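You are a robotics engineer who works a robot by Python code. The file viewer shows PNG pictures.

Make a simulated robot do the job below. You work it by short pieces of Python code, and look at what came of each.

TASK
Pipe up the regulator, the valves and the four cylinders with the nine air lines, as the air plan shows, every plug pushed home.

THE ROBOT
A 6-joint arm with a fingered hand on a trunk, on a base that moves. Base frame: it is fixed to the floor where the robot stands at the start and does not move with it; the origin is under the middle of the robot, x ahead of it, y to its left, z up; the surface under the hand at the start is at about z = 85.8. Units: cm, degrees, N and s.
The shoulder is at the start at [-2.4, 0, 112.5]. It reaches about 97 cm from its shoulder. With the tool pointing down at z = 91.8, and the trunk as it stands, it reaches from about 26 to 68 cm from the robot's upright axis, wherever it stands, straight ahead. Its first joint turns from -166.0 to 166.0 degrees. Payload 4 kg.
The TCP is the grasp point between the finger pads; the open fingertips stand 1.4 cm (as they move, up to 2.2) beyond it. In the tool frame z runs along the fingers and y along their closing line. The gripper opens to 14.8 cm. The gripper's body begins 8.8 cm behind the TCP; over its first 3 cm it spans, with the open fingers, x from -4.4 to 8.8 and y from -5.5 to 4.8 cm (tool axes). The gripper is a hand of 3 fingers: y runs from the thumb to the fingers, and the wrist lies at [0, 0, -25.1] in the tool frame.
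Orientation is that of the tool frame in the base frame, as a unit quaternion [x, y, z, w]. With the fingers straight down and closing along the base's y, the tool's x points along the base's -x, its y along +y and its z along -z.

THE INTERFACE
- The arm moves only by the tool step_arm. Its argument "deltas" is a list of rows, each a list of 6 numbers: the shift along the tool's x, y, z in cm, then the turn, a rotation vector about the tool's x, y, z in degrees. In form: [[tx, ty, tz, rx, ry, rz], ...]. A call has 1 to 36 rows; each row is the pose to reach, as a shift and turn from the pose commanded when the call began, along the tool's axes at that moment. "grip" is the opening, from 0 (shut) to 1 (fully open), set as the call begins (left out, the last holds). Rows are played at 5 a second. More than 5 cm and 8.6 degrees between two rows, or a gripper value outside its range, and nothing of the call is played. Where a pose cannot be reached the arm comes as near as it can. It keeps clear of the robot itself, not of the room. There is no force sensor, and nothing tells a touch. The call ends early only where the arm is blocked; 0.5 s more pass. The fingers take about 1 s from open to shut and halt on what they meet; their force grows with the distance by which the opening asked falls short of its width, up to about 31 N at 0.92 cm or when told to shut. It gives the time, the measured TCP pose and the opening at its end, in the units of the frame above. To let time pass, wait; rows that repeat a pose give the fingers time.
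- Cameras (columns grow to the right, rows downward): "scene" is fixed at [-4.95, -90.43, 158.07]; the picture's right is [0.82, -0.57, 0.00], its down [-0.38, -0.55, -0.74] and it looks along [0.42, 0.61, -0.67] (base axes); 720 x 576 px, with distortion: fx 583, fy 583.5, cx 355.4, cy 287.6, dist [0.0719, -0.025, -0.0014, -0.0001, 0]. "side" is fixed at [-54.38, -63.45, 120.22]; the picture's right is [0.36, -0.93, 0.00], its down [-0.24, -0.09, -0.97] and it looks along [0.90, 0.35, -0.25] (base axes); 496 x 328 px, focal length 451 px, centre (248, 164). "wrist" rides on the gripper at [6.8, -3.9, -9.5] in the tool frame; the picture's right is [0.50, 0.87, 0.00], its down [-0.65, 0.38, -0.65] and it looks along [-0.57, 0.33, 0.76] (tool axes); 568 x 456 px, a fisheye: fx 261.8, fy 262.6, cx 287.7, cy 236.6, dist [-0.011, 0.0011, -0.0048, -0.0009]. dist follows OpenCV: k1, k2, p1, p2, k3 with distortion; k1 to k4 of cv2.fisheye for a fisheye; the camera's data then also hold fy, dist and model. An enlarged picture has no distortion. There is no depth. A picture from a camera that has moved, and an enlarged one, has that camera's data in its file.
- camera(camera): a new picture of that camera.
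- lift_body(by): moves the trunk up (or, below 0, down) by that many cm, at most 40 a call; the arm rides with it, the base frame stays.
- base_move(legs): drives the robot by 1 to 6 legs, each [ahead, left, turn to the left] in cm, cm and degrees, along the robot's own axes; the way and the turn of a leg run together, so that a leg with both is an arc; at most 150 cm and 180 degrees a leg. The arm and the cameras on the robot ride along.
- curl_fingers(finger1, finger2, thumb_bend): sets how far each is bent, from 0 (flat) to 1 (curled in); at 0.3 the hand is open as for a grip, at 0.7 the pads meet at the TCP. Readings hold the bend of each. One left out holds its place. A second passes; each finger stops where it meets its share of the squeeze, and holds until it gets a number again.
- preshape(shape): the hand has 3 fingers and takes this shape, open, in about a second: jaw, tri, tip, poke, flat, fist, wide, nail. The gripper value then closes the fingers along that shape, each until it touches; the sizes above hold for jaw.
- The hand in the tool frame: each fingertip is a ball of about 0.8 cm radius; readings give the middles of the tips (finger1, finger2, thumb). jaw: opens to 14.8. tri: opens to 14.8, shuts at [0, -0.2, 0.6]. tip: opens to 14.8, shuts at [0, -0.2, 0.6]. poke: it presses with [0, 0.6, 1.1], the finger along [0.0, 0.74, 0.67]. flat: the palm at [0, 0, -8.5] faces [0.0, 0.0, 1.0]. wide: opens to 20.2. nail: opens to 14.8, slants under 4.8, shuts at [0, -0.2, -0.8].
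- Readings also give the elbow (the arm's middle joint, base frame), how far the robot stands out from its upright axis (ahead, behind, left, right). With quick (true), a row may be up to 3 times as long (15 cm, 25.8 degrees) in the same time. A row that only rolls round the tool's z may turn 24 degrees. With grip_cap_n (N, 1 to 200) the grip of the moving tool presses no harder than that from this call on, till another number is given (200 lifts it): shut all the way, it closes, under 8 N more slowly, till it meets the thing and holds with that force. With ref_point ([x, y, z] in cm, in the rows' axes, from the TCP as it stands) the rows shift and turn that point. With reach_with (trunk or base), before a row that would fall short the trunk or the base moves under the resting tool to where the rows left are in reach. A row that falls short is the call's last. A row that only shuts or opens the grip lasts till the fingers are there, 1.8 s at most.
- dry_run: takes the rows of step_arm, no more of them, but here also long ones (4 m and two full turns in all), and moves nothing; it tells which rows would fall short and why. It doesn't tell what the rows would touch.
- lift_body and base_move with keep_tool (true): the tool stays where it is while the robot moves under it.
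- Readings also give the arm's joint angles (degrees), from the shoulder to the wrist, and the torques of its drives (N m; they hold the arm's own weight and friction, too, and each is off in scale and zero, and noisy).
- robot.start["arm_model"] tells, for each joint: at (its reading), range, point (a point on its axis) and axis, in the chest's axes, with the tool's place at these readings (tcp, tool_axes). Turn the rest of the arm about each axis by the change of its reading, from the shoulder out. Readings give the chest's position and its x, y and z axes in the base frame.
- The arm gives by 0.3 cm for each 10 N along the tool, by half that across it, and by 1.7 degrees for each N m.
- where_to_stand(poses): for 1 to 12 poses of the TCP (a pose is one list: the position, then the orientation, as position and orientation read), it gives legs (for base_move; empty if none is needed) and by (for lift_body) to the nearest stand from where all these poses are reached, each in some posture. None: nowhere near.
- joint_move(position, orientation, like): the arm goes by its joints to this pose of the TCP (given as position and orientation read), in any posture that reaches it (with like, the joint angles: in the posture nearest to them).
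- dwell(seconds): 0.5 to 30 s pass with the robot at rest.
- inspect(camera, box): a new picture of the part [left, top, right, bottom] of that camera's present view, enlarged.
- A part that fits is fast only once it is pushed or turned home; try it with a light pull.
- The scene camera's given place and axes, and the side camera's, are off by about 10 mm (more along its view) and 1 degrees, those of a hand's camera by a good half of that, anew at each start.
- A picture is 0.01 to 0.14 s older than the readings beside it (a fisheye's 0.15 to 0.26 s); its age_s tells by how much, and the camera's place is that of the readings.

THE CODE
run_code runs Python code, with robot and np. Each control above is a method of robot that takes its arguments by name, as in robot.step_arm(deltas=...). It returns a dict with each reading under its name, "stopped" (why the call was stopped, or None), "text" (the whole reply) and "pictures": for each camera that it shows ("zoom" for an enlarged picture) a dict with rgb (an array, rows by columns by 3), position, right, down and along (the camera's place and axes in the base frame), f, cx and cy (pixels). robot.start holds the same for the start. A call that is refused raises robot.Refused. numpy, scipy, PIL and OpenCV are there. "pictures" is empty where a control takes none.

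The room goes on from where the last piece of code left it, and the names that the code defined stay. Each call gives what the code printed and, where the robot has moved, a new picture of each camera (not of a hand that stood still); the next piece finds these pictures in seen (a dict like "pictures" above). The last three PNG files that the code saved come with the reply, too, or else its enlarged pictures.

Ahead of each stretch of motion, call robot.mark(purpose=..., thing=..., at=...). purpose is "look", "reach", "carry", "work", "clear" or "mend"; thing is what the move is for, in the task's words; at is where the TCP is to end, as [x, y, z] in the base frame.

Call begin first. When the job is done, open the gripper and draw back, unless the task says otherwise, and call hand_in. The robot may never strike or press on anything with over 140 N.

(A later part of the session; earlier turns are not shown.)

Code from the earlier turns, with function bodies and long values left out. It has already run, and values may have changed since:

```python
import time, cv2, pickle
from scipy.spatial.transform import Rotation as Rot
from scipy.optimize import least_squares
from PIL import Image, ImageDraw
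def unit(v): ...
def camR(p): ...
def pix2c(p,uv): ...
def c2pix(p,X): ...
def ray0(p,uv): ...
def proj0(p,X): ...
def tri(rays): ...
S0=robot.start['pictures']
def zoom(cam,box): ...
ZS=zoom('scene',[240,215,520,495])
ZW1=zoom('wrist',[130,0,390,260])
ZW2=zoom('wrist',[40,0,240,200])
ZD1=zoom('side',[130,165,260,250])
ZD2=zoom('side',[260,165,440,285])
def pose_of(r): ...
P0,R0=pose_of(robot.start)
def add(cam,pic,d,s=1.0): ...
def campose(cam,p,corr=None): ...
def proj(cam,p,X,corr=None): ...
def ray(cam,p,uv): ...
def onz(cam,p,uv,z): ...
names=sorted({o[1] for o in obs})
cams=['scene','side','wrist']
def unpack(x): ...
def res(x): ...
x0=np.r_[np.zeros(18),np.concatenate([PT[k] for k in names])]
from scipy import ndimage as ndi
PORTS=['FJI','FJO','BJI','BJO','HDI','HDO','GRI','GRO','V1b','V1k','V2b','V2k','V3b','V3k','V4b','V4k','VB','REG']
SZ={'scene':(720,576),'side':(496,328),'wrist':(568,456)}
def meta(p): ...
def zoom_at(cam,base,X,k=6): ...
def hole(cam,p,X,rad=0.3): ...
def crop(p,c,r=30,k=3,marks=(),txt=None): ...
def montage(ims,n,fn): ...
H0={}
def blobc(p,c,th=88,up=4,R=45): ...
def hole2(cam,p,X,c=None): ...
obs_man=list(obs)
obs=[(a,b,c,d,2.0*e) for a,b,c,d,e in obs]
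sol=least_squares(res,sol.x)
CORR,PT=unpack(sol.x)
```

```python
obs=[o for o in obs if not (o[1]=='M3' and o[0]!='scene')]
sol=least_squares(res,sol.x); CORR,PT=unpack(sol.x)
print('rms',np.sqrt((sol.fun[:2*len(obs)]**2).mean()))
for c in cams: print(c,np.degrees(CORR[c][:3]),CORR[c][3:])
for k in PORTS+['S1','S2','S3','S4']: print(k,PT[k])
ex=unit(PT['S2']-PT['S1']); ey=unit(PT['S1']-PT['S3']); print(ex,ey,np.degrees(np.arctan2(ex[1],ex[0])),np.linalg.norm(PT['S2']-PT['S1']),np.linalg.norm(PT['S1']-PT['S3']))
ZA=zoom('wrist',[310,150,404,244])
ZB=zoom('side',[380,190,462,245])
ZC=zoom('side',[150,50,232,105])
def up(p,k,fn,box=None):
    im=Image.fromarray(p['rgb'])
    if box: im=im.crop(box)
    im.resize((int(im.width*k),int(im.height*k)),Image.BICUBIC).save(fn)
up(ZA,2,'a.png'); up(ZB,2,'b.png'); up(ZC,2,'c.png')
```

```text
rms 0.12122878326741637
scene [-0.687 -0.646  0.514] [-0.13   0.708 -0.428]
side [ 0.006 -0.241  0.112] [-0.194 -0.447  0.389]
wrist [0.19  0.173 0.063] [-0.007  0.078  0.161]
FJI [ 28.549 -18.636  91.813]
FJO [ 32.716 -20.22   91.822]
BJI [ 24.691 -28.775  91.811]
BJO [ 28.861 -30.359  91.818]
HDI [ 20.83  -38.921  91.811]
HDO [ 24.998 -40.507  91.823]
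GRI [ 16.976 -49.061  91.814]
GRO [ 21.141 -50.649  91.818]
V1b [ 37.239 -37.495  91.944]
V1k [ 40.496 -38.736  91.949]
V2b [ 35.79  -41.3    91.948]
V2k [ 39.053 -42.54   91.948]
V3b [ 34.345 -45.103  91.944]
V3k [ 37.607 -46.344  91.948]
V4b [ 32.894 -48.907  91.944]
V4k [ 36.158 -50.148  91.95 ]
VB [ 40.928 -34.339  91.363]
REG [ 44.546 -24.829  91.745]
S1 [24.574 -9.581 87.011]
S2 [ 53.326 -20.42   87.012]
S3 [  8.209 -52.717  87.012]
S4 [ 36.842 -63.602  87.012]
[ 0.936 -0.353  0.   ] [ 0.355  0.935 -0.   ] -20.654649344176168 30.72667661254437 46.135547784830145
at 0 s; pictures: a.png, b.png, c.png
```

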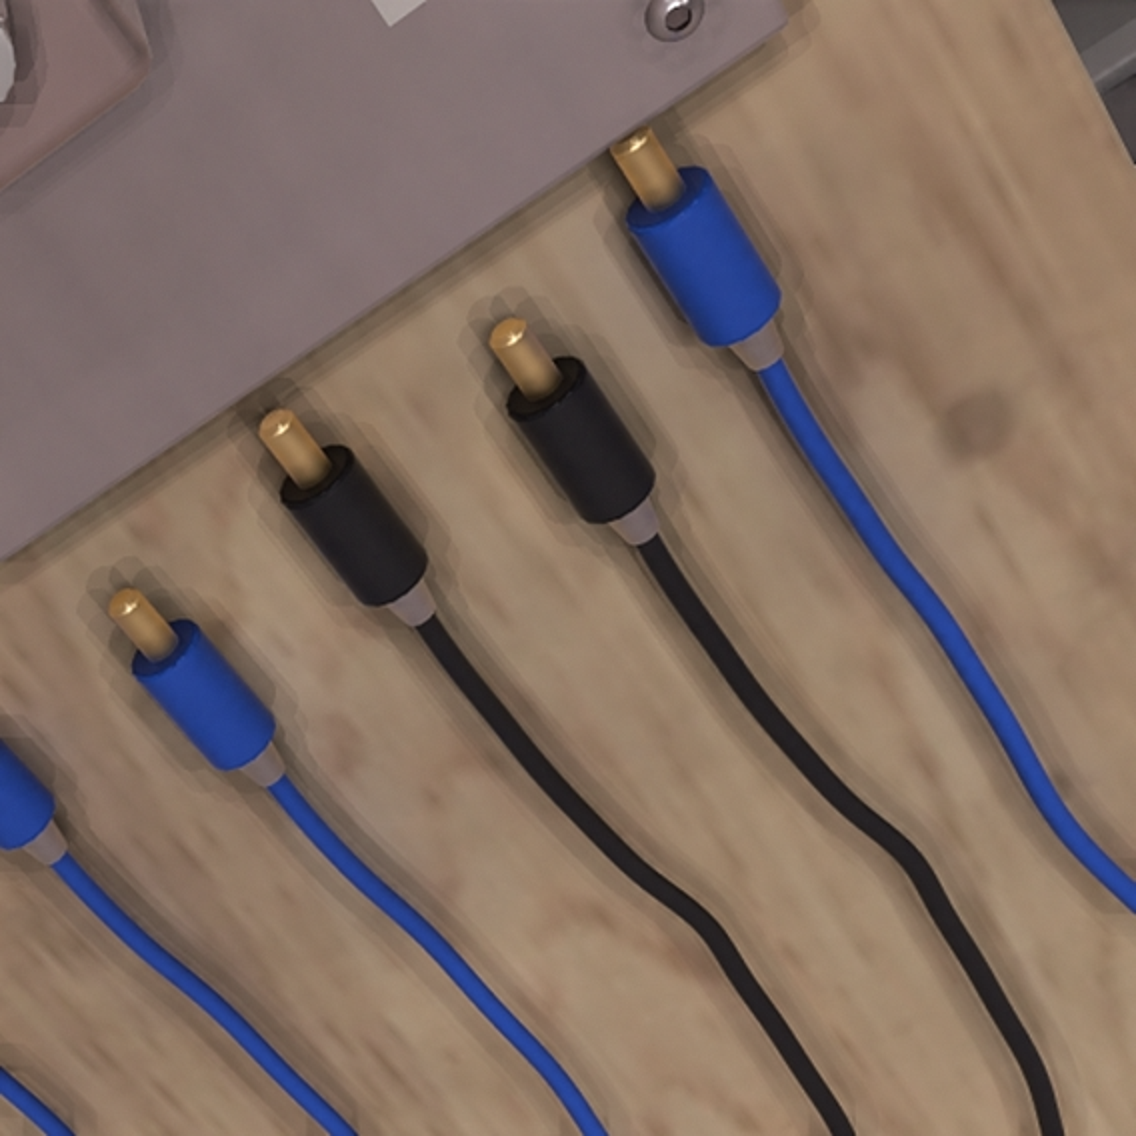

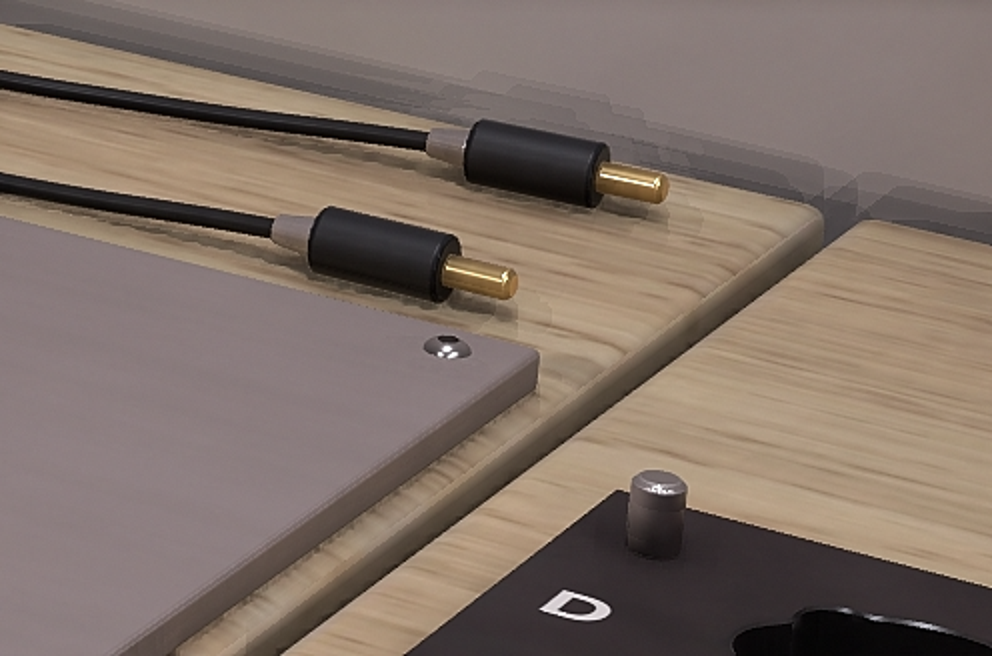

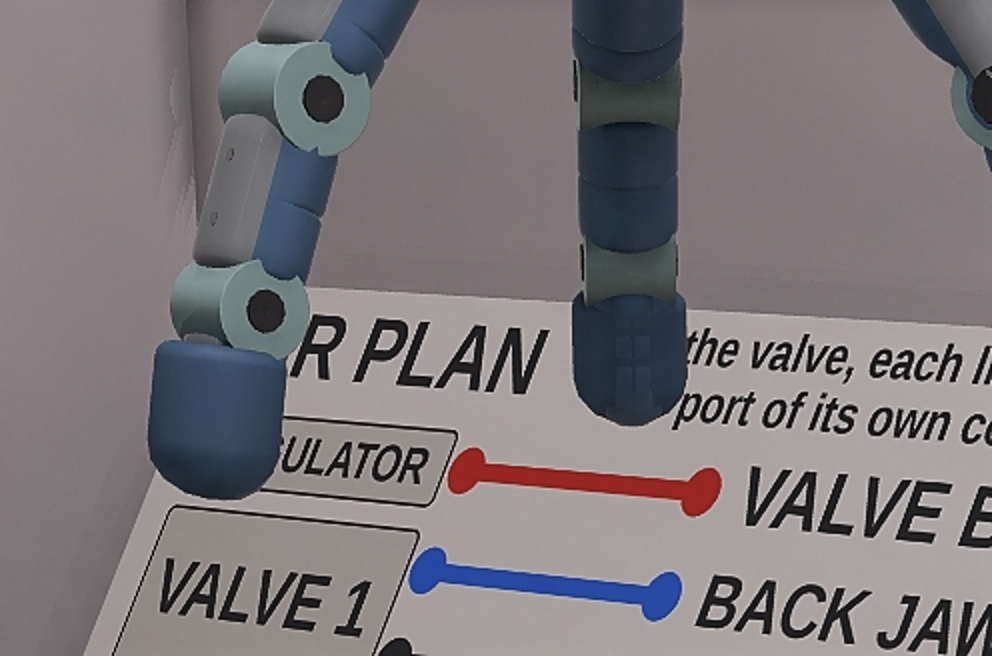

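```python
def sig(x): return 1/(1+np.exp(-np.clip(x,-30,30)))
def cls(rgb,col):
    I=ndi.gaussian_filter(rgb.astype(float),(0.7,0.7,0)); R,G,B=I[...,0],I[...,1],I[...,2]
    if col=='b': return sig((B-1.45*G-0.25*R-8)/7)
    if col=='r': return sig((R-1.9*G-10)/9)
    if col=='k': return sig((68-I.max(2))/8)*sig((9-(B-R))/2.5)
    if col=='pin': return sig((R-1.75*B-2)/6)*sig((G-0.5*R)/5)
DIM=dict(rb=0.7,Lb=2.5,rp=0.3,Lp=1.3)
def perp(a):
    t=np.array([0,0,1.]) if abs(a[2])<.8 else np.array([1.,0,0]); e1=unit(np.cross(a,t)); return e1,np.cross(a,e1)
def solid(F,a,part,D=None):
    D=D or DIM; e1,e2=perp(a); t=np.arange(40)*np.pi/20; C=np.outer(np.cos(t),e1)+np.outer(np.sin(t),e2)
    if part=='body': prof=[(0,D['rb']-.1),(-.03,D['rb']-.03),(-.1,D['rb']),(-D['Lb']+.1,D['rb']),(-D['Lb']+.03,D['rb']-.03),(-D['Lb'],D['rb']-.1)]
    else: prof=[(0,D['rp']),(D['Lp']-.14,D['rp']),(D['Lp'],D['rp']-.12)]
    return np.vstack([F+a*s+C*r for s,r in prof])
def hull(cam,p,X):
    q=proj(cam,p,X); h=cv2.convexHull(q.astype(np.float32),returnPoints=False)[:,0]; return q[h]
def contour(h,n):
    hh=np.vstack([h,h[:1]]); L=np.r_[0,np.cumsum(np.linalg.norm(np.diff(hh,axis=0),axis=1))]
    s=(np.arange(n)+.5)*L[-1]/n; P=np.c_[np.interp(s,L,hh[:,0]),np.interp(s,L,hh[:,1])]
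    j=np.searchsorted(L,s)-1; T=unit(hh[j+1]-hh[j]); N=np.c_[T[:,1],-T[:,0]]
    N*=np.sign(((P-h.mean(0))*N).sum(1))[:,None]; return P,N
def edges(cam,p,pm,F,a,part,w,D=None,occ=None):
    P,N=contour(hull(cam,p,solid(F,a,part,D)),70 if part=='body' else 40)
    o,_=campose(cam,p); Xc=(F-o)@campose(cam,p)[1]; sc=p['f']/Xc[2]   # px per cm
    W=max(3.,w*sc); s=np.arange(-W-4,W+4.01,.5)
    Q=P[:,None]+s[None,:,None]*N[:,None]
    V=ndi.map_coordinates(pm,[Q[...,1],Q[...,0]],order=1,mode='nearest')
    k=np.r_[np.ones(7),0,-np.ones(7)]/7; G=np.array([np.correlate(v,k,'same') for v in V]); G[:,:8]=0; G[:,-8:]=0
    j=np.argmax(G*(1-0.15*np.abs(s)/W),1); g=G[np.arange(len(j)),j]
    off=[]
    for v,jj in zip(V,j):
        lo,hi=max(jj-6,0),min(jj+7,len(s)); seg=v[lo:hi]; a0,a1=seg.max(),seg.min()
        off.append(s[lo]+.5*(((seg-a1)/(a0-a1+1e-9)).sum()-.5))
    E=P+np.array(off)[:,None]*N
    ok=(g>0.5)&(E[:,0]>2)&(E[:,1]>2)&(E[:,0]<pm.shape[1]-3)&(E[:,1]<pm.shape[0]-3)
    if occ is not None:
        for d in (-2,3): 
            Z=E+d*N; ok&=ndi.map_coordinates(occ,[Z[:,1],Z[:,0]],order=0,mode='nearest')<.5
    if part=='pin':  # skip the root of the pin
        tip=proj(cam,p,F+a*(D or DIM)['Lp'])[0]; root=proj(cam,p,F)[0]; ax=unit(tip-root)
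        ok&=~((N@ax)<-0.4)
    return E[ok],N[ok],sc
def fit_plug(views,col,F,a,parts=('body',),z=None,dims=False,ws=(.5,.3,.15,.08,.06),prior=(2.,1.),occ=None,verbose=False):
    D=dict(DIM); F=np.array(F,float); a=unit(a); F0,a0=F.copy(),a.copy()
    pms=[{pt:cls(p['rgb'],col if pt=='body' else 'pin') for pt in parts} for cam,p in views]
    keys=[k for k in D if dims and (k in('rb','Lb') or 'pin' in parts)]
    for w in ws:
        M=[(cam,p,pt,*edges(cam,p,pm[pt],F,a,pt,w,D,None if occ is None else occ[i])) for i,((cam,p),pm) in enumerate(zip(views,pms)) for pt in parts]
        e1,e2=perp(a)
        def un(x): return F+x[:3],unit(a+x[3]*e1+x[4]*e2),{**D,**{k:D[k]+x[5+i] for i,k in enumerate(keys)}}
        def rs(x):
            F1,a1,D1=un(x); r=[]
            for cam,p,pt,E,N,sc in M:
                if len(E)==0: continue
                q=proj(cam,p,solid(F1,a1,pt,D1)); r.append(((q@N.T).max(0)-(E*N).sum(1))/np.sqrt(1+(sc*.006)**2))
            r.append((F1-F0)/prior[0]); r.append((a1-a0)/prior[1])
            if z is not None: r.append(np.array([F1[2]-z,(F1-a1*2.5)[2]-z])/0.01)
            return np.concatenate(r)
        s_=least_squares(rs,np.zeros(5+len(keys)),loss='cauchy',f_scale=max(.7,w*8),diff_step=None,x_scale=0.1)
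        F,a,D=un(s_.x)
    info=dict(n=[len(m[3]) for m in M],med=float(np.median(np.abs(s_.fun))),D=D,M=M)
    return F,a,info
def show_plug(cam,p,F,a,info=None,size=240,rcm=2.6,txt=None):
    c=proj(cam,p,F-a*.6)[0]; o,R=campose(cam,p); sc=p['f']/((F-o)@R)[2]; r=rcm*sc
    mk=[(contour(hull(cam,p,solid(F,a,pt)),n)[0],(0,255,0)) for pt,n in(('body',36),('pin',16))]
    return crop(p,c,r=r,k=size/2/r,marks=mk,txt=txt)
ZT=85.8
# initial guesses from the scene picture: (body centre px), direction sign along board's long axis
near={'L1':(253,251,'b'),'L2':(266,243.5,'k'),'L3':(283,243.5,'k'),'L4':(300,238,'b'),'L5':(319,238,'b'),'L6':(334.5,234,'b'),'L7':(362,230,'r'),'L8':(519,410,'k'),'L9':(562,403,'k')}
far={'L1':(234.5,147,'b'),'L2':(245.5,143,'k'),'L3':(259,143,'k'),'L4':(270,140,'b'),'L5':(283,139,'b'),'L6':(311,135,'b'),'L7':(323,134,'r'),'L8':(427,241,'k'),'L9':(446,238,'k')}
ex=unit(PT['GRO']-PT['GRI']+PT['FJO']-PT['FJI']); ey=unit(PT['FJI']-PT['GRI']); ey[2]=0; ey=unit(ey); ex=np.cross(ey,[0,0,1.])
ims=[]
for k in ['L2','L3','L4','L8','L9']:
    u,v,col=near[k]; C=onz('scene',S0['scene'],(u,v),ZT+.9); a=-ey; F=C+a*1.25
    views=[(cam,zoom_at(cam,S0[cam],C)) for cam in cams]
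    F,a,inf=fit_plug(views,col,F,a,ws=(.6,.4,.3))
    F,a,inf=fit_plug(views,col,F,a,dims=True,parts=('body','pin'),ws=(.3,.2,.1,.06))
    print(k,F,a,inf['n'],round(inf['med'],2),{q:round(w,3) for q,w in inf['D'].items()})
    ims+=[show_plug(cam,p,F,a,txt=k) for cam,p in views]
montage(ims,6,'a.png')
```

```text
L2 [29.717 -7.475 86.717] [-0.356 -0.935  0.005] [62, 20, 60, 16, 62, 20] 0.29 {'rb': np.float64(0.619), 'Lb': np.float64(2.387), 'rp': np.float64(0.298), 'Lp': np.float64(1.141)}
L3 [32.509 -9.512 86.719] [-0.354 -0.935 -0.022] [43, 19, 44, 24, 44, 26] 0.41 {'rb': np.float64(0.595), 'Lb': np.float64(3.188), 'rp': np.float64(0.308), 'Lp': np.float64(1.099)}
L4 [36.074 -9.723 86.768] [-0.361 -0.932 -0.022] [59, 21, 42, 20, 57, 32] 0.36 {'rb': np.float64(0.551), 'Lb': np.float64(2.423), 'rp': np.float64(0.263), 'Lp': np.float64(1.119)}
L8 [ 41.282 -63.526  86.813] [-0.354 -0.935 -0.002] [44, 29, 45, 21, 56, 11] 0.24 {'rb': np.float64(0.598), 'Lb': np.float64(3.146), 'rp': np.float64(0.294), 'Lp': np.float64(1.159)}
L9 [ 47.345 -65.994  86.796] [-0.294 -0.956 -0.021] [64, 28, 63, 29, 64, 8] 0.23 {'rb': np.float64(0.61), 'Lb': np.float64(2.346), 'rp': np.float64(0.301), 'Lp': np.float64(1.146)}
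at 0 s; pictures: a.png
```

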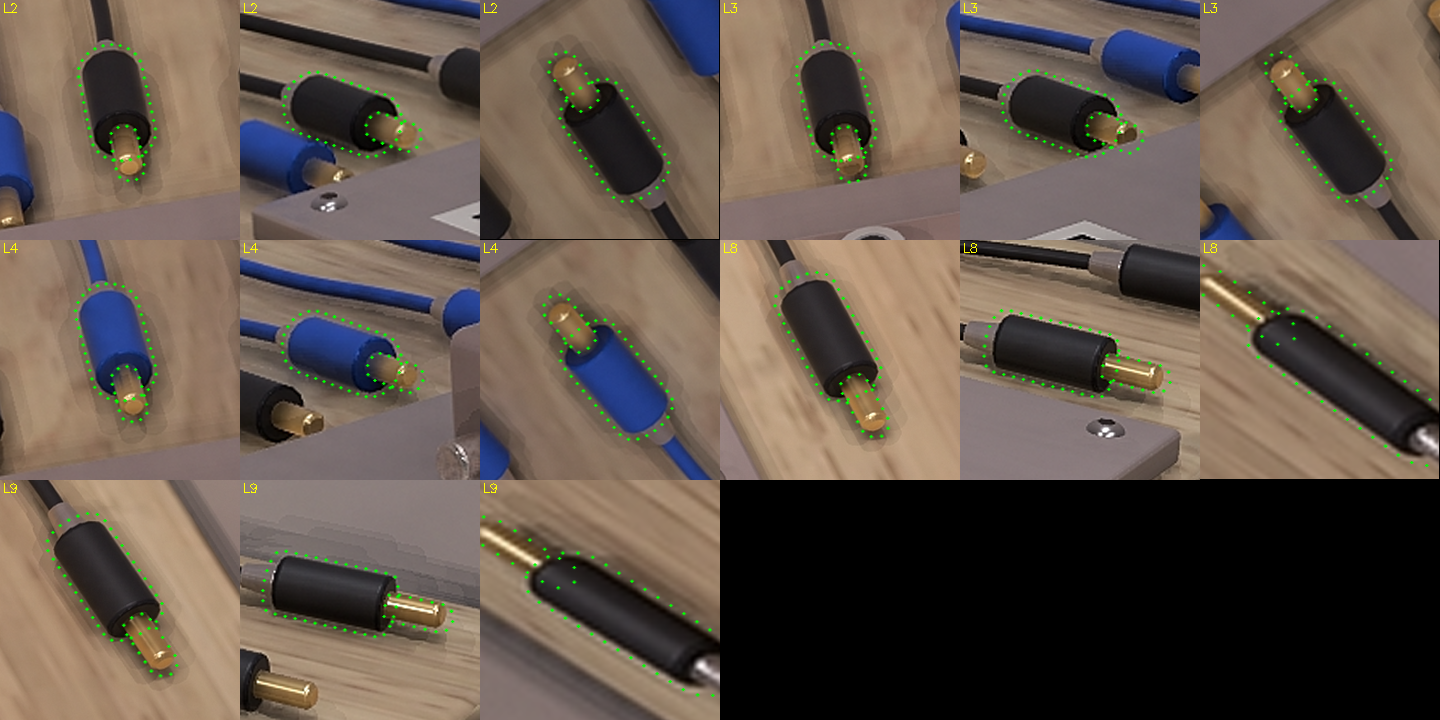

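```python
_edges0=edges
def edges(cam,p,pm,F,a,part,w,D=None,occ=None):
    E,N,sc=_edges0(cam,p,pm,F,a,part,w,D,occ)
    if len(E)==0: return E,N,sc
    I=p['rgb'].astype(float); W=3.5; s=np.arange(-W,W+.01,.25)
    for it in range(2):
        Q=E[:,None]+s[None,:,None]*N[:,None]
        V=np.stack([ndi.map_coordinates(I[...,c],[Q[...,1],Q[...,0]],order=1,mode='nearest') for c in range(3)],-1)
        ci,co=V[:,:4].mean(1),V[:,-4:].mean(1); d=ci-co
        t=np.clip(((V-co[:,None])*d[:,None]).sum(2)/((d*d).sum(1)[:,None]+1e-6),0,1)
        off=s[0]+.25*(t.sum(1)-.5); off=np.where(np.linalg.norm(d,axis=1)>25,np.clip(off,-1.5,1.5),0)
        E=E+off[:,None]*N
    return E,N,sc
DIM.update(rb=.64,Lb=2.4,rp=.3,Lp=1.18)
for k in ['L2','L3','L4','L8','L9']:
    u,v,col=near[k]; C=onz('scene',S0['scene'],(u,v),ZT+.9); a=-ey; F=C+a*1.25
    views=[(cam,zoom_at(cam,S0[cam],C)) for cam in (cams if k<'L8' else cams[:2])]
    F,a,inf=fit_plug(views,col,F,a,ws=(.6,.4,.3))
    F,a,inf=fit_plug(views,col,F,a,dims=True,parts=('body','pin'),ws=(.1,.1,.06))
    print(k,F,a,inf['n'],round(inf['med'],2),{q:round(float(w),3) for q,w in inf['D'].items()})
TB=np.array([ex,ey,[0,0,1.]]).T   # table axes in base
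def T2B(v): return np.asarray(v,float)@TB.T
def B2T(v): return np.asarray(v,float)@TB
def ortho(cam,pics,z,X=(18,78),Y=(-55,48),k=10):
    # picture: rows = X (far at top), cols = Y (left at left)
    xs=np.arange(X[1],X[0],-1/k); ys=np.arange(Y[1],Y[0],-1/k)
    G=np.stack(np.broadcast_arrays(xs[:,None],ys[None,:],z),-1).reshape(-1,3)
    out=np.zeros((len(xs),len(ys),3),np.uint8)
    for p in pics:
        uv=proj(cam,p,T2B(G)).reshape(len(xs),len(ys),2).astype(np.float32)
        im=cv2.remap(p['rgb'],uv[...,0],uv[...,1],cv2.INTER_LINEAR); H,W=p['rgb'].shape[:2]
        ok=(uv[...,0]>0)&(uv[...,0]<W-1)&(uv[...,1]>0)&(uv[...,1]<H-1); out[ok]=im[ok]
    for x in range(int(np.ceil(X[0]/10)*10),int(X[1]),10):
        r=int((X[1]-x)*k); cv2.putText(out,str(x),(2,r),0,.45,(255,255,0),1); out[r,::8]=(255,255,0)
    for y in range(int(np.ceil(Y[0]/10)*10),int(Y[1]),10):
        c=int((Y[1]-y)*k); cv2.putText(out,str(y),(c,12),0,.45,(255,255,0),1); out[::8,c]=(255,255,0)
    return out
def scene_tiles(): return [zoom('scene',b) for b in ([190,100,430,292],[330,190,610,414],[220,230,460,422],[250,330,610,520],[200,110,380,254])]
def topview(fn='top.png',z=86.3):
    pics=[robot.camera(camera='scene')['pictures']['scene']]+scene_tiles()
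    Image.fromarray(ortho('scene',pics,z,k=12)).save(fn)
topview()
Image.fromarray(ortho('wrist',[S0['wrist'],zoom('wrist',[240,140,460,340])],86.3,k=12)).save('topw.png')
for k in PORTS: print(k,B2T(PT[k]))
```

```text
L2 [29.707 -7.482 86.74 ] [-0.356 -0.935 -0.003] [62, 17, 58, 16, 62, 20] 0.22 {'rb': 0.608, 'Lb': 2.381, 'rp': 0.274, 'Lp': 1.124}
L3 [32.508 -9.504 86.751] [-0.356 -0.935 -0.005] [62, 18, 60, 22, 62, 24] 0.23 {'rb': 0.608, 'Lb': 2.383, 'rp': 0.286, 'Lp': 1.12}
L4 [36.19 -9.48 86.71] [-0.373 -0.925  0.08 ] [59, 16, 38, 15, 59, 22] 1.22 {'rb': 0.64, 'Lb': 2.4, 'rp': 0.3, 'Lp': 1.18}
L8 [ 41.278 -63.532  86.835] [-0.354 -0.935 -0.001] [64, 29, 63, 20] 0.13 {'rb': 0.611, 'Lb': 2.359, 'rp': 0.284, 'Lp': 1.143}
L9 [ 47.35  -65.997  86.821] [-0.289 -0.957 -0.009] [64, 29, 64, 26] 0.17 {'rb': 0.617, 'Lb': 2.348, 'rp': 0.279, 'Lp': 1.14}
FJI [33.309 -7.269 91.813]
FJO [37.767 -7.268 91.822]
BJI [ 33.308 -18.118  91.811]
BJO [ 37.769 -18.115  91.818]
HDI [ 33.306 -28.973  91.811]
HDO [ 37.765 -28.974  91.823]
GRI [ 33.309 -39.821  91.814]
GRO [ 37.767 -39.824  91.818]
V1b [ 48.136 -21.806  91.944]
V1k [ 51.622 -21.809  91.949]
V2b [ 48.135 -25.878  91.948]
V2k [ 51.625 -25.877  91.948]
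V3b [ 48.136 -29.946  91.944]
V3k [ 51.626 -29.947  91.948]
V4b [ 48.132 -34.018  91.944]
V4k [ 51.624 -34.017  91.95 ]
VB [ 50.463 -17.545  91.363]
REG [50.463 -7.37  91.745]
at 0 s; pictures: top.png, topw.png
```

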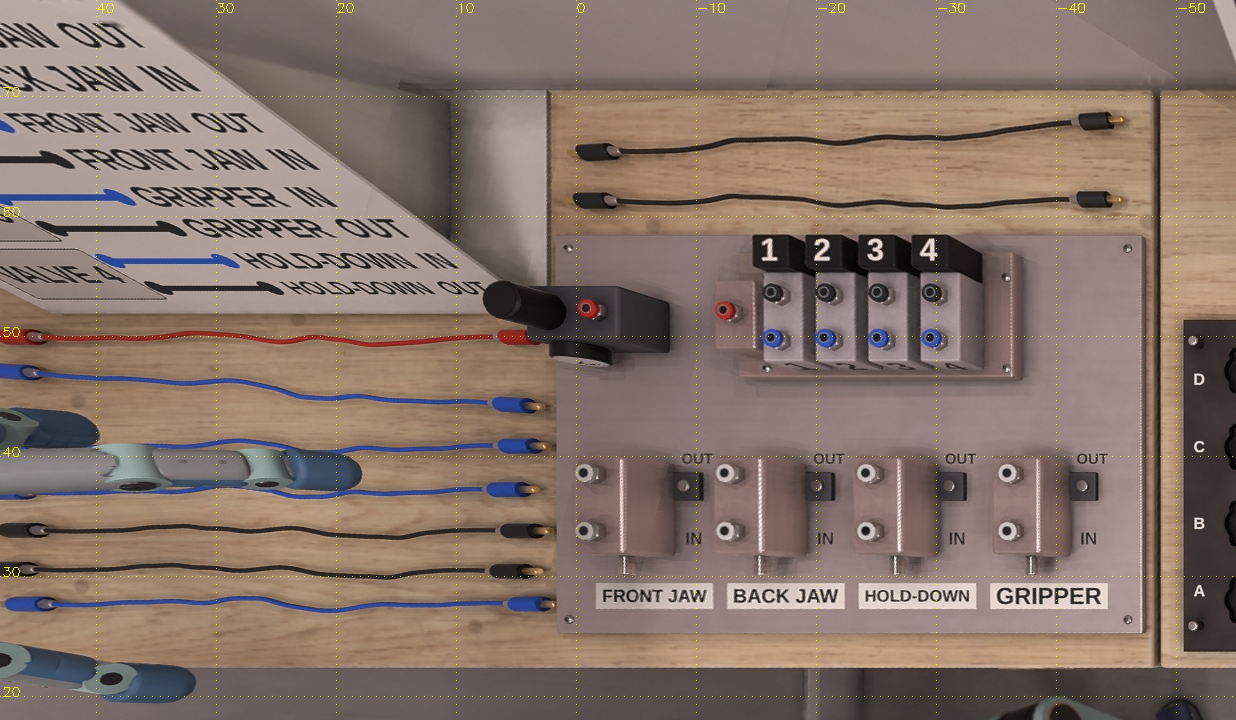

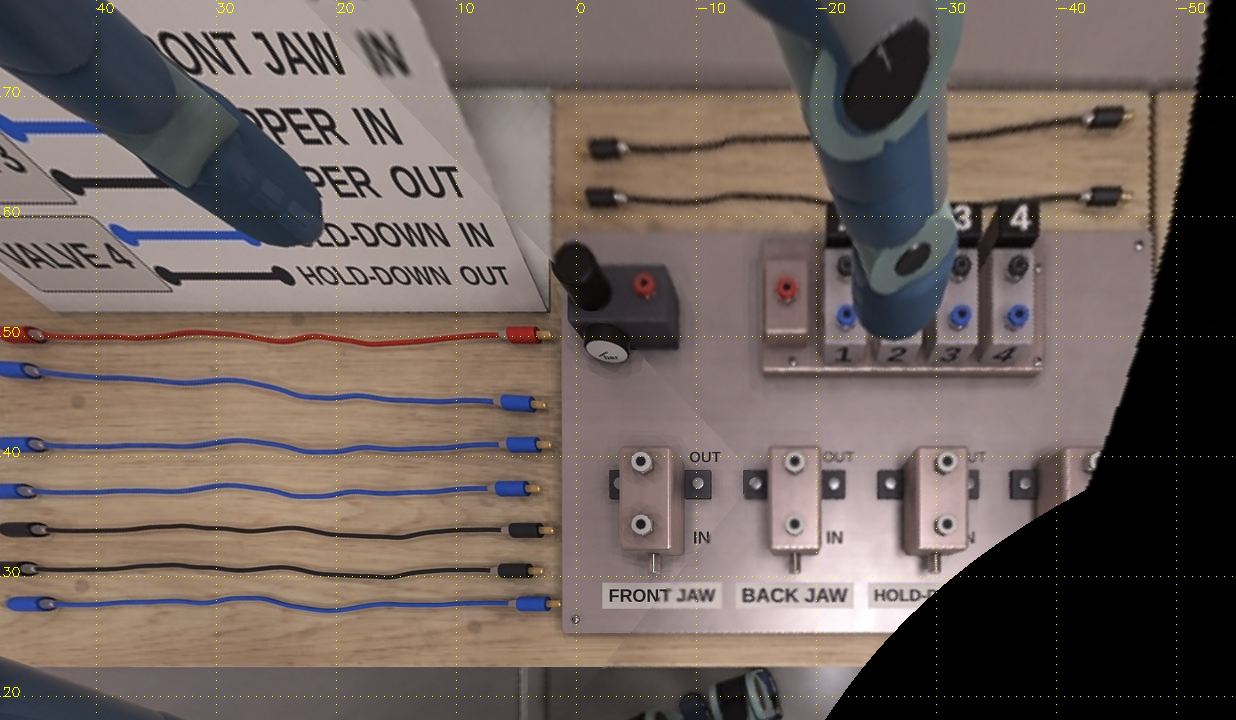

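```python
DIM.update(rb=.61,Lb=2.38,rp=.285,Lp=1.14)
# plan corners (scene, side, wrist)
def tr(d): 
    X,e=tri([ray(c,S0[c],uv) for c,uv in d.items()]); return B2T(X).round(1),np.round(e,2)
print('plan top right',tr(dict(scene=(457,106),side=(264.5,79),wrist=(180,384))))
print('plan bottom right',tr(dict(side=(229,181),wrist=(254,237))))
print('plan bottom left',tr(dict(scene=(332,137),side=(137,157),wrist=(359,321))))
print('plan top left',tr(dict(scene=(391,26),side=(166,74))))
# wall corner: two vertical planes
def vplane(c,u1):
    o,d=ray(c,S0[c],u1); return B2T(o)[:2],B2T(d)[:2]
o1,d1=vplane('scene',(403,30)); o2,d2=vplane('side',(162,40))
t=np.linalg.solve(np.c_[d1,-d2],o2-o1); print('wall corner',o1+d1*t[0])
print('table far-left corner',B2T(onz('scene',S0['scene'],(214,146),86.1)))
AM=robot.start['arm_model']
JI=[0,1,3,4,5,6]
QAT=np.array(AM['at']); JP=np.array(AM['point']); JA=np.array(AM['axis']); JR=np.array(AM['range'])
TA=np.array(AM['tool_axes']).T
def chest_of(r):
    M=np.array(r['chest axes']).T; U,_,Vt=np.linalg.svd(M); return np.array(r['chest position']),U@Vt
def fk(q,ch,pts=False):
    R=np.eye(3); t=np.zeros(3); P=[]
    for j in JI:
        P.append(R@JP[j]+t)
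        Rj=Rot.from_rotvec(unit(JA[j])*np.radians(q[j]-QAT[j])).as_matrix()
        t=R@(JP[j]-Rj@JP[j])+t; R=R@Rj
    p=ch[0]+ch[1]@(R@np.array(AM['tcp'])+t); Rt=ch[1]@R@TA
    return (p,Rt,[ch[0]+ch[1]@x for x in P]) if pts else (p,Rt)
CH=chest_of(robot.start)
print(fk(np.array(robot.start['joint angles']),CH,True))
def ik(p,R,q0,ch=None):
    ch=ch or CH
    def full(x): q=np.zeros(7); q[JI]=x; return q
    def f(x):
        p1,R1=fk(full(x),ch); return np.r_[p1-p,20*Rot.from_matrix(R.T@R1).as_rotvec()]
    s=least_squares(f,np.clip(np.array(q0,float)[JI],JR[JI,0]+.01,JR[JI,1]-.01),bounds=(JR[JI,0],JR[JI,1]),max_nfev=60)
    return full(s.x),float(np.linalg.norm(s.fun))
z1=zoom('side',[150,0,260,95]); up(z1,2,'a.png')
z2=zoom('scene',[0,180,300,576]); up(z2,1.5,'b.png')
z3=zoom('side',[0,130,300,328]); up(z3,1.5,'c.png')
```

```text
plan top right (array([ 66.3,   2. , 112. ]), array([0.14, 0.36, 0.27]))
plan bottom right (array([52.5,  2.3, 86.2]), array([0.33, 0.33]))
plan bottom left (array([51.7, 43.1, 86.5]), array([0.49, 0.44, 0.4 ]))
plan top left (array([ 66.4,  44.2, 111.5]), array([0.26, 0.26]))
wall corner [72.444 53.652]
table far-left corner [23.085 47.767 86.1  ]
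(array([ 25.78 , -23.061, 113.638]), array([[-1.   , -0.001, -0.001],
       [-0.001,  1.   ,  0.   ],
       [ 0.001,  0.   , -1.   ]]), [array([-4.631, -0.04 , 95.98 ]), array([ -2.416,  -0.04 , 112.583]), array([  2.414,   0.097, 149.903]), array([ 10.854,  -7.909, 148.647]), array([ 25.807, -23.065, 138.698]), array([ 25.803, -23.064, 131.706])])
at 0 s; pictures: a.png, b.png, c.png
```

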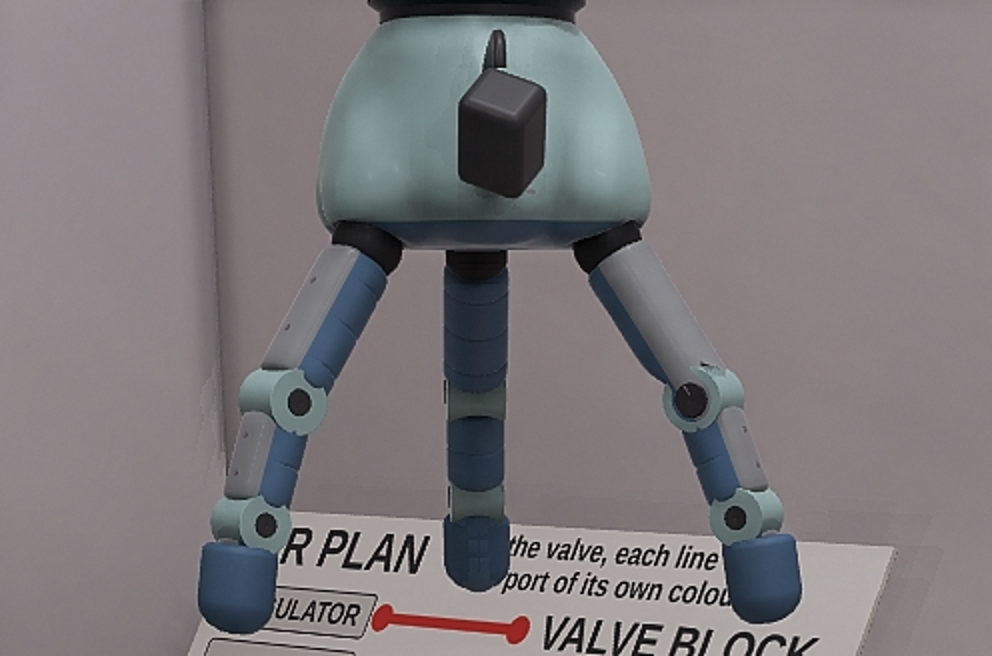

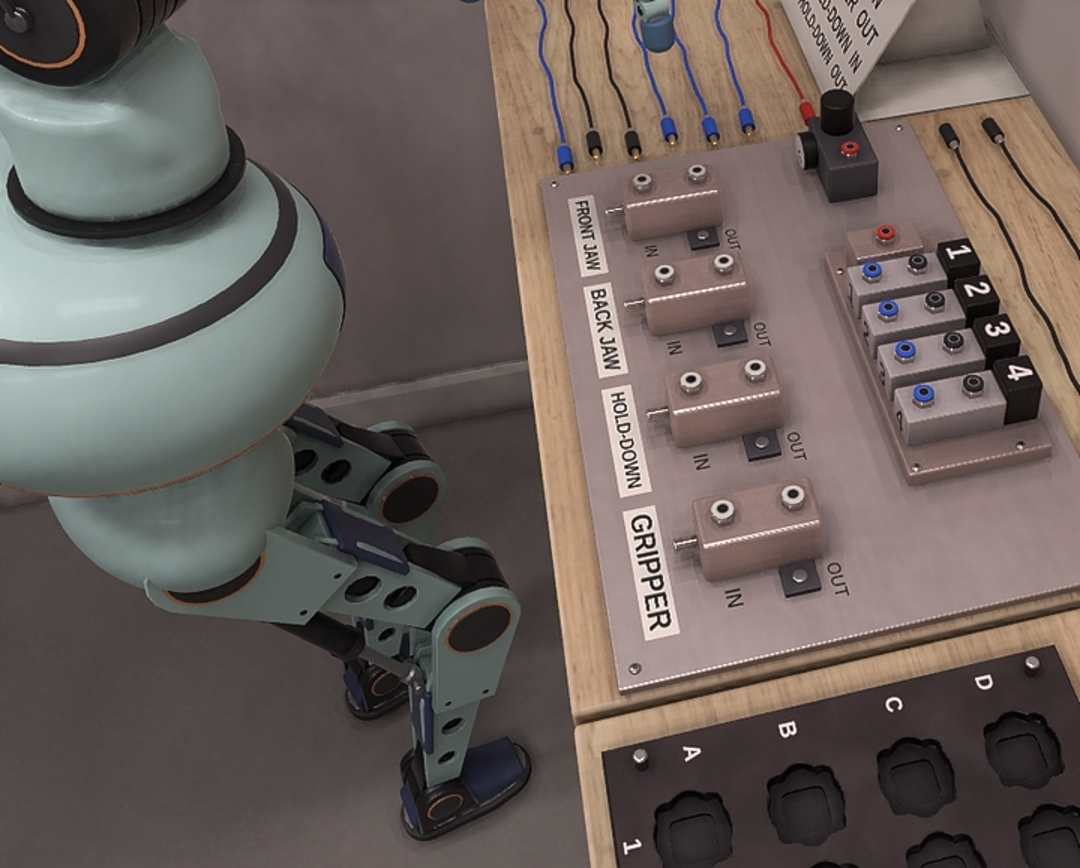

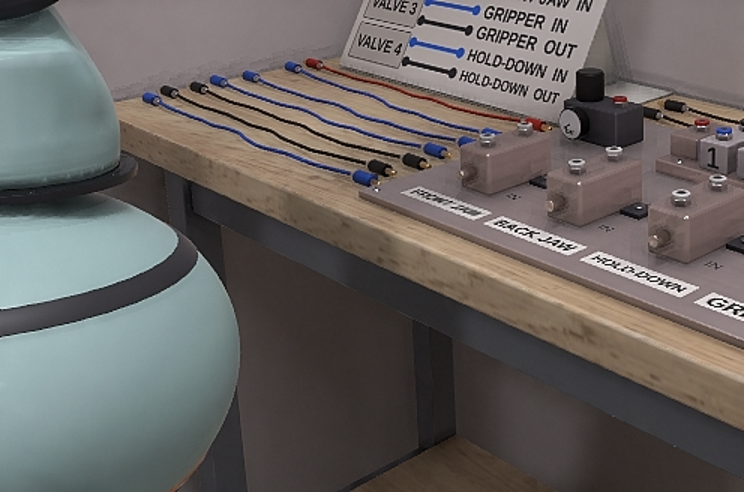

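```python
# finger joints from the side picture
def on_toolplane(cam,p,uv,n,d0):
    o,d=ray(cam,p,uv); o=(o-P0)@R0; d=d@R0; t=(d0-o@n)/(d@n); return o+t*d
for nm,uv in dict(thPIP=(690,399),thDIP=(735,517)).items(): print(nm,on_toolplane('side',z1,np.array(uv)/2-.25,np.array([1.,0,0]),.85))
print('thumb tip end',on_toolplane('side',z1,np.array((763,622))/2-.25,np.array([1.,0,0]),0),'base',on_toolplane('side',z1,np.array((603,235))/2-.25,np.array([1.,0,0]),0))
n1=np.array([.5,-.866,0])
for nm,uv in dict(f1PIP=(300,402),f1DIP=(266,524)).items(): q=on_toolplane('side',z1,np.array(uv)/2-.25,n1,.85); print(nm,q,q@[.866,.5,0])
q=on_toolplane('side',z1,np.array((237,632))/2-.25,n1,0); print('f1 end',q,q@[.866,.5,0])
UP=np.array([0,0,1.])
def gframe(alpha,top='thumb'):
    # columns: x (pinch line), a (pin direction), u (third finger's side), in tool axes
    s,c=np.sin(np.radians(alpha)),np.cos(np.radians(alpha))
    G=np.array([[1,0,0],[0,-s,c],[0,-c,-s]]).T
    Rz=Rot.from_euler('z',{'thumb':0,'f1':120,'f2':-120}[top],degrees=True).as_matrix()
    return Rz@G, Rz@np.array([0,.78,.6])
def toolpose(pinch,a,u,alpha=40,top='thumb'):
    G,pt=gframe(alpha,top); W=np.array([np.cross(a,u),a,u]).T; R=W@G.T
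    return np.array(pinch)-R@pt,R
def hdir(deg): return T2B([np.cos(np.radians(deg)),np.sin(np.radians(deg)),0])
Q0=np.array(robot.start['joint angles'])
def best_ik(p,R,ch=None):
    out=[]
    for q5 in (-60,0,60):
        for q7 in (-120,0,120):
            q=np.array([np.degrees(np.arctan2(-p[1],p[0])),30,0,80,q5,60,q7]); s,e=ik(p,R,q,ch)
            if s[5]>0: out.append((round(e,2),s))
            if e<.01 and s[5]>0: return s.round(0),round(e,2)
    e,s=min(out,key=lambda t:t[0]); return s.round(0),e
for nm,(X,Y,d,top) in dict(L1n=(27.7,4.3,-90,'thumb'),L6n=(44.4,5.6,-90,'thumb'),sec1=(30,8,90,'thumb'),sec1m=(30,8,90,'f1'),sec2=(44,10,90,'thumb'),sec2m=(44,10,90,'f1'),sec3m=(35,28,90,'f1'),
    L8s=(61.5,-42.5,-90,'thumb'),L9s=(68,-42.7,-90,'thumb'),L8n=(61.3,-2.5,90,'f1'),L9n=(65.4,-2.5,90,'f1')).items():
    print(nm,*best_ik(*toolpose(T2B([X,Y,86.7]),hdir(d),UP,40,top)))
for k in ['FJI','HDI','GRI','V4k','V1k','REG']:
    for d,top in [(-90,'thumb'),(180,'thumb'),(90,'f1'),(180,'f1'),(90,'thumb')]:
        print(k,d,top,*best_ik(*toolpose(PT[k]+[0,0,1.8],-UP,hdir(d),40,top)))
```

```text
thPIP [ 0.85  -6.11  -4.862]
thDIP [ 0.85  -7.396 -1.77 ]
thumb tip end [ 0.    -7.852  1.096] base [ 0.    -3.223 -9.155]
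f1PIP [ 6.345  2.682 -4.849] 6.835312905718173
f1DIP [ 7.356  3.265 -1.741] 8.00265325884136
f1 end [7.401 4.273 1.107] 8.546253144214818
L1n [-18.  36.   0. 126. -47.  59.  -8.] 0.0
L6n [ -8.  46.   0.  96. -47.  69. -28.] 0.0
sec1 [ 38.  36.   0. 135.  72.  56.   3.] 0.0
sec1m [  38.   36.    0.  134.   72.   56. -117.] 0.0
sec2 [ 30.  42.   0. 110.  67.  60.  24.] 0.0
sec2m [ 30.  42.   0. 110.  67.  60. -96.] 0.0
sec3m [   6.   36.    0.  126.   96.   49. -106.] 0.0
L8s [ 40.  67.   0.  52. -57.  53. -73.] 0.0
L9s [ 39.  85.   0.  12. -47.  65. -91.] 1.25
L8n [ 39.  65.   0.  55.  52.  81. -70.] 0.0
L9n [ 38.  76.   0.  32.  52.  88. -60.] 0.0
FJI -90 thumb [  55.   29.    0.  120.   44.   62. -158.] 0.0
FJI 180 thumb [  42.   10.    0.  147.  113.   21. -132.] 5.59
FJI 90 f1 [  4.  21.   0. 131. -54.  49.  33.] 0.0
FJI 180 f1 [ 42.  10.   0. 147. 113.  21. 108.] 5.59
FJI 90 thumb [  4.  21.   0. 131. -54.  49. 153.] 0.0
HDI -90 thumb [  73.   46.    0.   87.   30.   81. -158.] 0.0
HDI 180 thumb [  78.   24.    0.  137.  102.   40. -151.] 0.0
HDI 90 f1 [ 38.  23.   0. 130. -78.  34.  25.] 0.0
HDI 180 f1 [ 78.  24.   0. 137. 102.  40.  89.] 0.0
HDI 90 thumb [ 38.  23.   0. 130. -78.  34. 145.] 0.0
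GRI -90 thumb [  79.   60.    0.   59.   26.   96. -156.] 0.0
GRI 180 thumb [  86.   33.    0.  119.   84.   43. -137.] 0.0
GRI 90 f1 [ 53.  28.   0. 122. -83.  28.  16.] 0.0
GRI 180 f1 [ 86.  33.   0. 119.  84.  43. 103.] 0.0
GRI 90 thumb [ 53.  28.   0. 122. -83.  28. 136.] 0.0
V4k -90 thumb [  64.   80.    0.   12.   37.  110. -130.] 0.82
V4k 180 thumb [  63.   36.    0.  106.   89.   31. -119.] 0.0
V4k 90 f1 [ 38.  41.   0.  90. -53.  44.  -7.] 0.0
V4k 180 f1 [ 63.  36.   0. 106.  89.  31. 121.] 0.0
V4k 90 thumb [ 38.  41.   0.  90. -53.  44. 113.] 0.0
V1k -90 thumb [  56.   56.    0.   61.   37.   87. -138.] 0.0
V1k 180 thumb [  51.   28.    0.  121.  113.   26. -135.] 0.0
V1k 90 f1 [ 25.  37.   0.  96. -51.  50.   3.] 0.0
V1k 180 f1 [ 51.  28.   0. 121. 113.  25. 105.] 0.0
V1k 90 thumb [ 25.  37.   0.  96. -51.  50. 123.] 0.0
REG -90 thumb [  45.   43.    0.   86.   44.   72. -139.] 0.0
REG 180 thumb [  31.   21.    0.  132.  154.   22. -161.] 0.0
REG 90 f1 [ 10.  37.   0.  96. -46.  59.  13.] 0.0
REG 180 f1 [ 31.  21.   0. 132. 154.  22.  79.] 0.0
REG 90 thumb [ 10.  37.   0.  96. -46.  59. 133.] 0.0
at 0 s; pictures: none, as the robot has not moved
```

```python
from scipy.spatial.transform import Slerp
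from scipy.interpolate import PchipInterpolator, CubicSpline
LAST=robot.start; CMD=[P0.copy(),R0.copy()]; LOG=[]
def upd(r):
    global LAST,CH
    LAST=r; CH=chest_of(r); LOG.append({k:v for k,v in r.items() if k not in('pictures','text')})
    return r
def meas(): return pose_of(LAST)
def status(r=None):
    r=r or LAST; p,R=pose_of(r)
    print('t',r['time_s'],'stopped',r['stopped'],'TCP(table)',B2T(p).round(2),'err',B2T(p-CMD[0]).round(2),np.degrees(B2T(Rot.from_matrix(R@CMD[1].T).as_rotvec())).round(2),'gap',r['finger_gap'],'bend',r['bend'])
    print('   tips',r['fingertips'],'q',r['joint angles'],'tau',r['joint torques'])
def rows_of(poses):
    return [list(map(float,np.r_[CMD[1].T@(p-CMD[0]),np.degrees(Rot.from_matrix(CMD[1].T@R).as_rotvec())])) for p,R in poses]
def path(wps,v=3.5,w=7.0,acc=3,start=None,rnd=0.3):
    # smooth path through waypoints (corners rounded), eased at both ends; v cm/row, w deg/row
    W=[start or (CMD[0],CMD[1])]+list(wps)
    d=[max(np.linalg.norm(b[0]-a[0])/v,np.degrees(Rot.from_matrix(a[1].T@b[1]).magnitude())/w,1e-3) for a,b in zip(W,W[1:])]
    s=np.r_[0,np.cumsum(d)]
    Pi=PchipInterpolator(s,B2T(np.array([x[0] for x in W]))); Ri=Slerp(s,Rot.from_matrix([x[1] for x in W]))
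    ss=np.linspace(0,s[-1],600); P=T2B(Pi(ss)); Rr=Ri(ss)
    dl=np.maximum(np.linalg.norm(np.diff(P,axis=0),axis=1)/v,np.degrees((Rr[:-1].inv()*Rr[1:]).magnitude())/w); L=np.r_[0,np.cumsum(dl+1e-9)]
    T=L[-1]+acc if L[-1]>acc else 2*np.sqrt(L[-1]*acc); n=max(1,int(np.ceil(T))); ta=min(acc,T/2); vm=L[-1]/(T-ta)
    t=np.arange(1,n+1)/n*T
    l=np.where(t<ta,.5*vm*t**2/ta,np.where(t>T-ta,L[-1]-.5*vm*(T-t)**2/ta,vm*(t-ta/2)))
    sx=np.clip(np.interp(l,L,ss),0,s[-1]); sx[-1]=s[-1]
    return [(T2B(Pi(x)),Ri(x).as_matrix()) for x in sx]
def play(poses,grip=None,**kw):
    r=None
    while poses:
        ch,poses=poses[:36],poses[36:]
        a=dict(deltas=rows_of(ch),**kw)
        if grip is not None: a['grip']=float(grip); grip=None
        r=upd(robot.step_arm(**a))
        if r['stopped']:
            print('STOPPED:',r['text']); CMD[0],CMD[1]=meas(); return r
        CMD[0],CMD[1]=ch[-1][0].copy(),ch[-1][1].copy()
    return r
def mark(purpose,thing,p): robot.mark(purpose=purpose,thing=thing,at=[round(float(x),1) for x in p])
# --- clearance model
AZ=np.radians([30,150,270])
def finger_pts(rho):
    B=np.array([3.4,-8.9]); Dp=np.array([rho-.3,-1.45]); L1,L2=5.3,3.35
    d=np.linalg.norm(Dp-B); e=(Dp-B)/d; x=(L1**2-L2**2+d*d)/(2*d); h=np.sqrt(max(L1**2-x*x,0)); Pp=B+x*e+h*np.array([e[1],-e[0]])
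    out=[(rho,.6,.8),(rho,.2,.98),(rho,-.5,1.)]
    out+=[(*(Dp+(Pp-Dp)*t),.85+.1*t) for t in np.linspace(0,1,5)]+[(*(Pp+(B-Pp)*t),1.) for t in np.linspace(.15,1,6)]
    return out
def hand_spheres(rhos):
    S=[];N=[]
    for i,(az,rho) in enumerate(zip(AZ,rhos)):
        for j,(r,z,R) in enumerate(finger_pts(rho)): S.append([r*np.cos(az),r*np.sin(az),z,R]); N.append(f'f{i}_{j}')
        S.append([3.3*np.cos(az),3.3*np.sin(az),-10.6,2.0]); N.append('palm')
    for z,R in[(-12,3.6),(-14,3.4),(-17,3.4),(-20,4),(-25,5.5)]: S.append([0,0,z,R]); N.append('wrist')
    S.append([7.3,-4.2,-10.3,2.0]); N.append('cam'); S.append([5,-2.9,-11.5,1.5]); N.append('cam')
    return np.array(S),N
PLUGGED={}
def env_dist(Xb):
    X=B2T(Xb); out={}
    def box(lo,hi): q=np.maximum(np.array(lo)-X,X-np.array(hi)); return np.linalg.norm(np.maximum(q,0),axis=1)+np.minimum(q.max(1),0)
    def cyl(c,r,z0,z1): q=np.c_[np.linalg.norm(X[:,:2]-c[:2],axis=1)-r,np.maximum(z0-X[:,2],X[:,2]-z1)]; return np.linalg.norm(np.maximum(q,0),axis=1)+np.minimum(q.max(1),0)
    T={k:B2T(PT[k]) for k in PT}
    out['table']=box([22.5,-100,70],[70.6,48.5,ZT]); out['wall']=np.minimum(72.3-X[:,0],53.5-X[:,1])
    out['board']=box([T['S3'][0]-1,T['S3'][1]-1.2,80],[T['S2'][0]+1,T['S1'][1]+1.2,ZT+.7])
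    for k in('FJ','BJ','HD','GR'): c=T[k+'I']; out[k]=box([c[0]-2.1,c[1]-2.3,80],[c[0]+6.5,c[1]+2.3,c[2]-.85])
    a,b=T['V4b'],T['V1k']; out['valves']=box([a[0]-2,a[1]-2,80],[b[0]+2,b[1]+6,a[2]-.85]); out['sol']=box([b[0]+2,a[1]-2,80],[b[0]+5.5,b[1]+2,a[2]+.1])
    c=T['REG']; out['reg']=box([c[0]-3.6,c[1]-1.6,80],[c[0]+2.2,c[1]+6,c[2]-.85]); out['knob']=cyl(c+[0,3.8,0],1.5,80,c[2]+2.8)
    for k in PORTS: out['port'+k]=cyl(T[k],.76,80,T[k][2])
    for k in PLUGGED: out['plug'+k]=np.minimum(cyl(T[k],.61,80,T[k][2]+2.4),cyl(T[k],.3,80,T[k][2]+3.6))
    s,c_=np.sin(np.radians(28.8)),np.cos(np.radians(28.8)); Y=np.c_[(X[:,0]-52)*c_-(X[:,2]-ZT)*s,X[:,1],(X[:,0]-52)*s+(X[:,2]-ZT)*c_]
    q=np.maximum(np.array([0,2,0])-Y,Y-np.array([3,44,30])); out['plan']=np.linalg.norm(np.maximum(q,0),axis=1)+np.minimum(q.max(1),0)
    return out
def clearance(poses,rhos=(1.6,1.6,1.),n=5,arm=True,q=None,quiet=False):
    S,N=hand_spheres(rhos); best={}; q=np.array(LAST['joint angles']) if q is None else q; qs=[]; emax=0
    for i,(p,R) in enumerate(poses):
        X=p+S[:,:3]@R.T; rad=S[:,3]; NN=N
        if arm:
            q,e=ik(p,R,q); qs.append(q); emax=max(emax,e); J=fk(q,CH,True)[2]
            X=np.vstack([X,[J[2]+(J[4]-J[2])*t for t in np.linspace(0,1,8)]]); rad=np.r_[rad,np.full(8,6.)]; NN=N+['forearm']*8
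        for k,d in env_dist(X).items():
            d=d-rad; j=np.argmin(d)
            if k not in best or d[j]<best[k][0]: best[k]=(round(float(d[j]),2),NN[j],i)
    if not quiet:
        print(len(poses),'rows; clear:',sorted([(v[0],k,v[1],v[2]) for k,v in best.items()])[:n])
        if arm: qs=np.array(qs); print('   ik err %.2f'%emax,'qmin',qs.min(0).round(0),'qmax',qs.max(0).round(0),'max step',np.abs(np.diff(qs,axis=0)).max().round(0) if len(qs)>1 else 0,'end',q.round(0))
    return best,q
def snap(cam): return robot.camera(camera=cam)['pictures'][cam]
def look_plug(col,Ct,ang,use=('scene','side','wrist'),z=None,fn='a.png',ws=(.7,.5,.3,.15,.08),parts=('body',)):
    C=T2B(Ct); a=hdir(ang); F=C+a*1.2
    views=[(cam,zoom_at(cam,snap(cam),C)) for cam in use]
    F,a,inf=fit_plug(views,col,F,a,z=z,ws=ws,parts=parts)
    t=B2T(a); print('front',B2T(F).round(2),'dir %.1f pitch %.1f'%(np.degrees(np.arctan2(t[1],t[0])),np.degrees(np.arcsin(t[2]))),inf['n'],round(inf['med'],2))
    montage([show_plug(cam,p,F,a,size=360,rcm=3.2,txt=cam) for cam,p in views],3,fn)
    return F,a
F,a=look_plug('b',[27.7,3.7,86.75],-90)
pin=F-a*1.8; pin[2]=ZT+.8
pre=toolpose(pin+[0,0,3.5],unit(a*[1,1,0]),UP,40)
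ps=path([pre]); clearance(ps,(2.05,)*3)
print(robot.dry_run(deltas=rows_of(ps))['text'])
```

```text
front [27.7   2.1  86.82] dir -90.1 pitch 3.1 [59, 39, 57] 0.54
12 rows; clear: [(3.31, 'table', 'f0_0', 11), (3.79, 'board', 'f1_0', 11), (6.07, 'FJ', 'f2_0', 8), (7.45, 'portFJI', 'f1_0', 7), (9.59, 'portFJO', 'f1_0', 7)]
   ik err 0.00 qmin [ -18.   -8.    0.  117.  -46.   48. -133.] qmax [ 42.  31.   0. 136.   5.  64. -11.] max step 19.0 end [-18.  31.   0. 127. -45.  61. -11.]
every row is in reach
fingertips at the last pose, as now bent (base frame): [[21.4, -1.7, 87.5], [34.7, -6.8, 87.6], [25.2, -11.6, 97.0]]
at 0 s; pictures: scene, wrist, side, a.png
```

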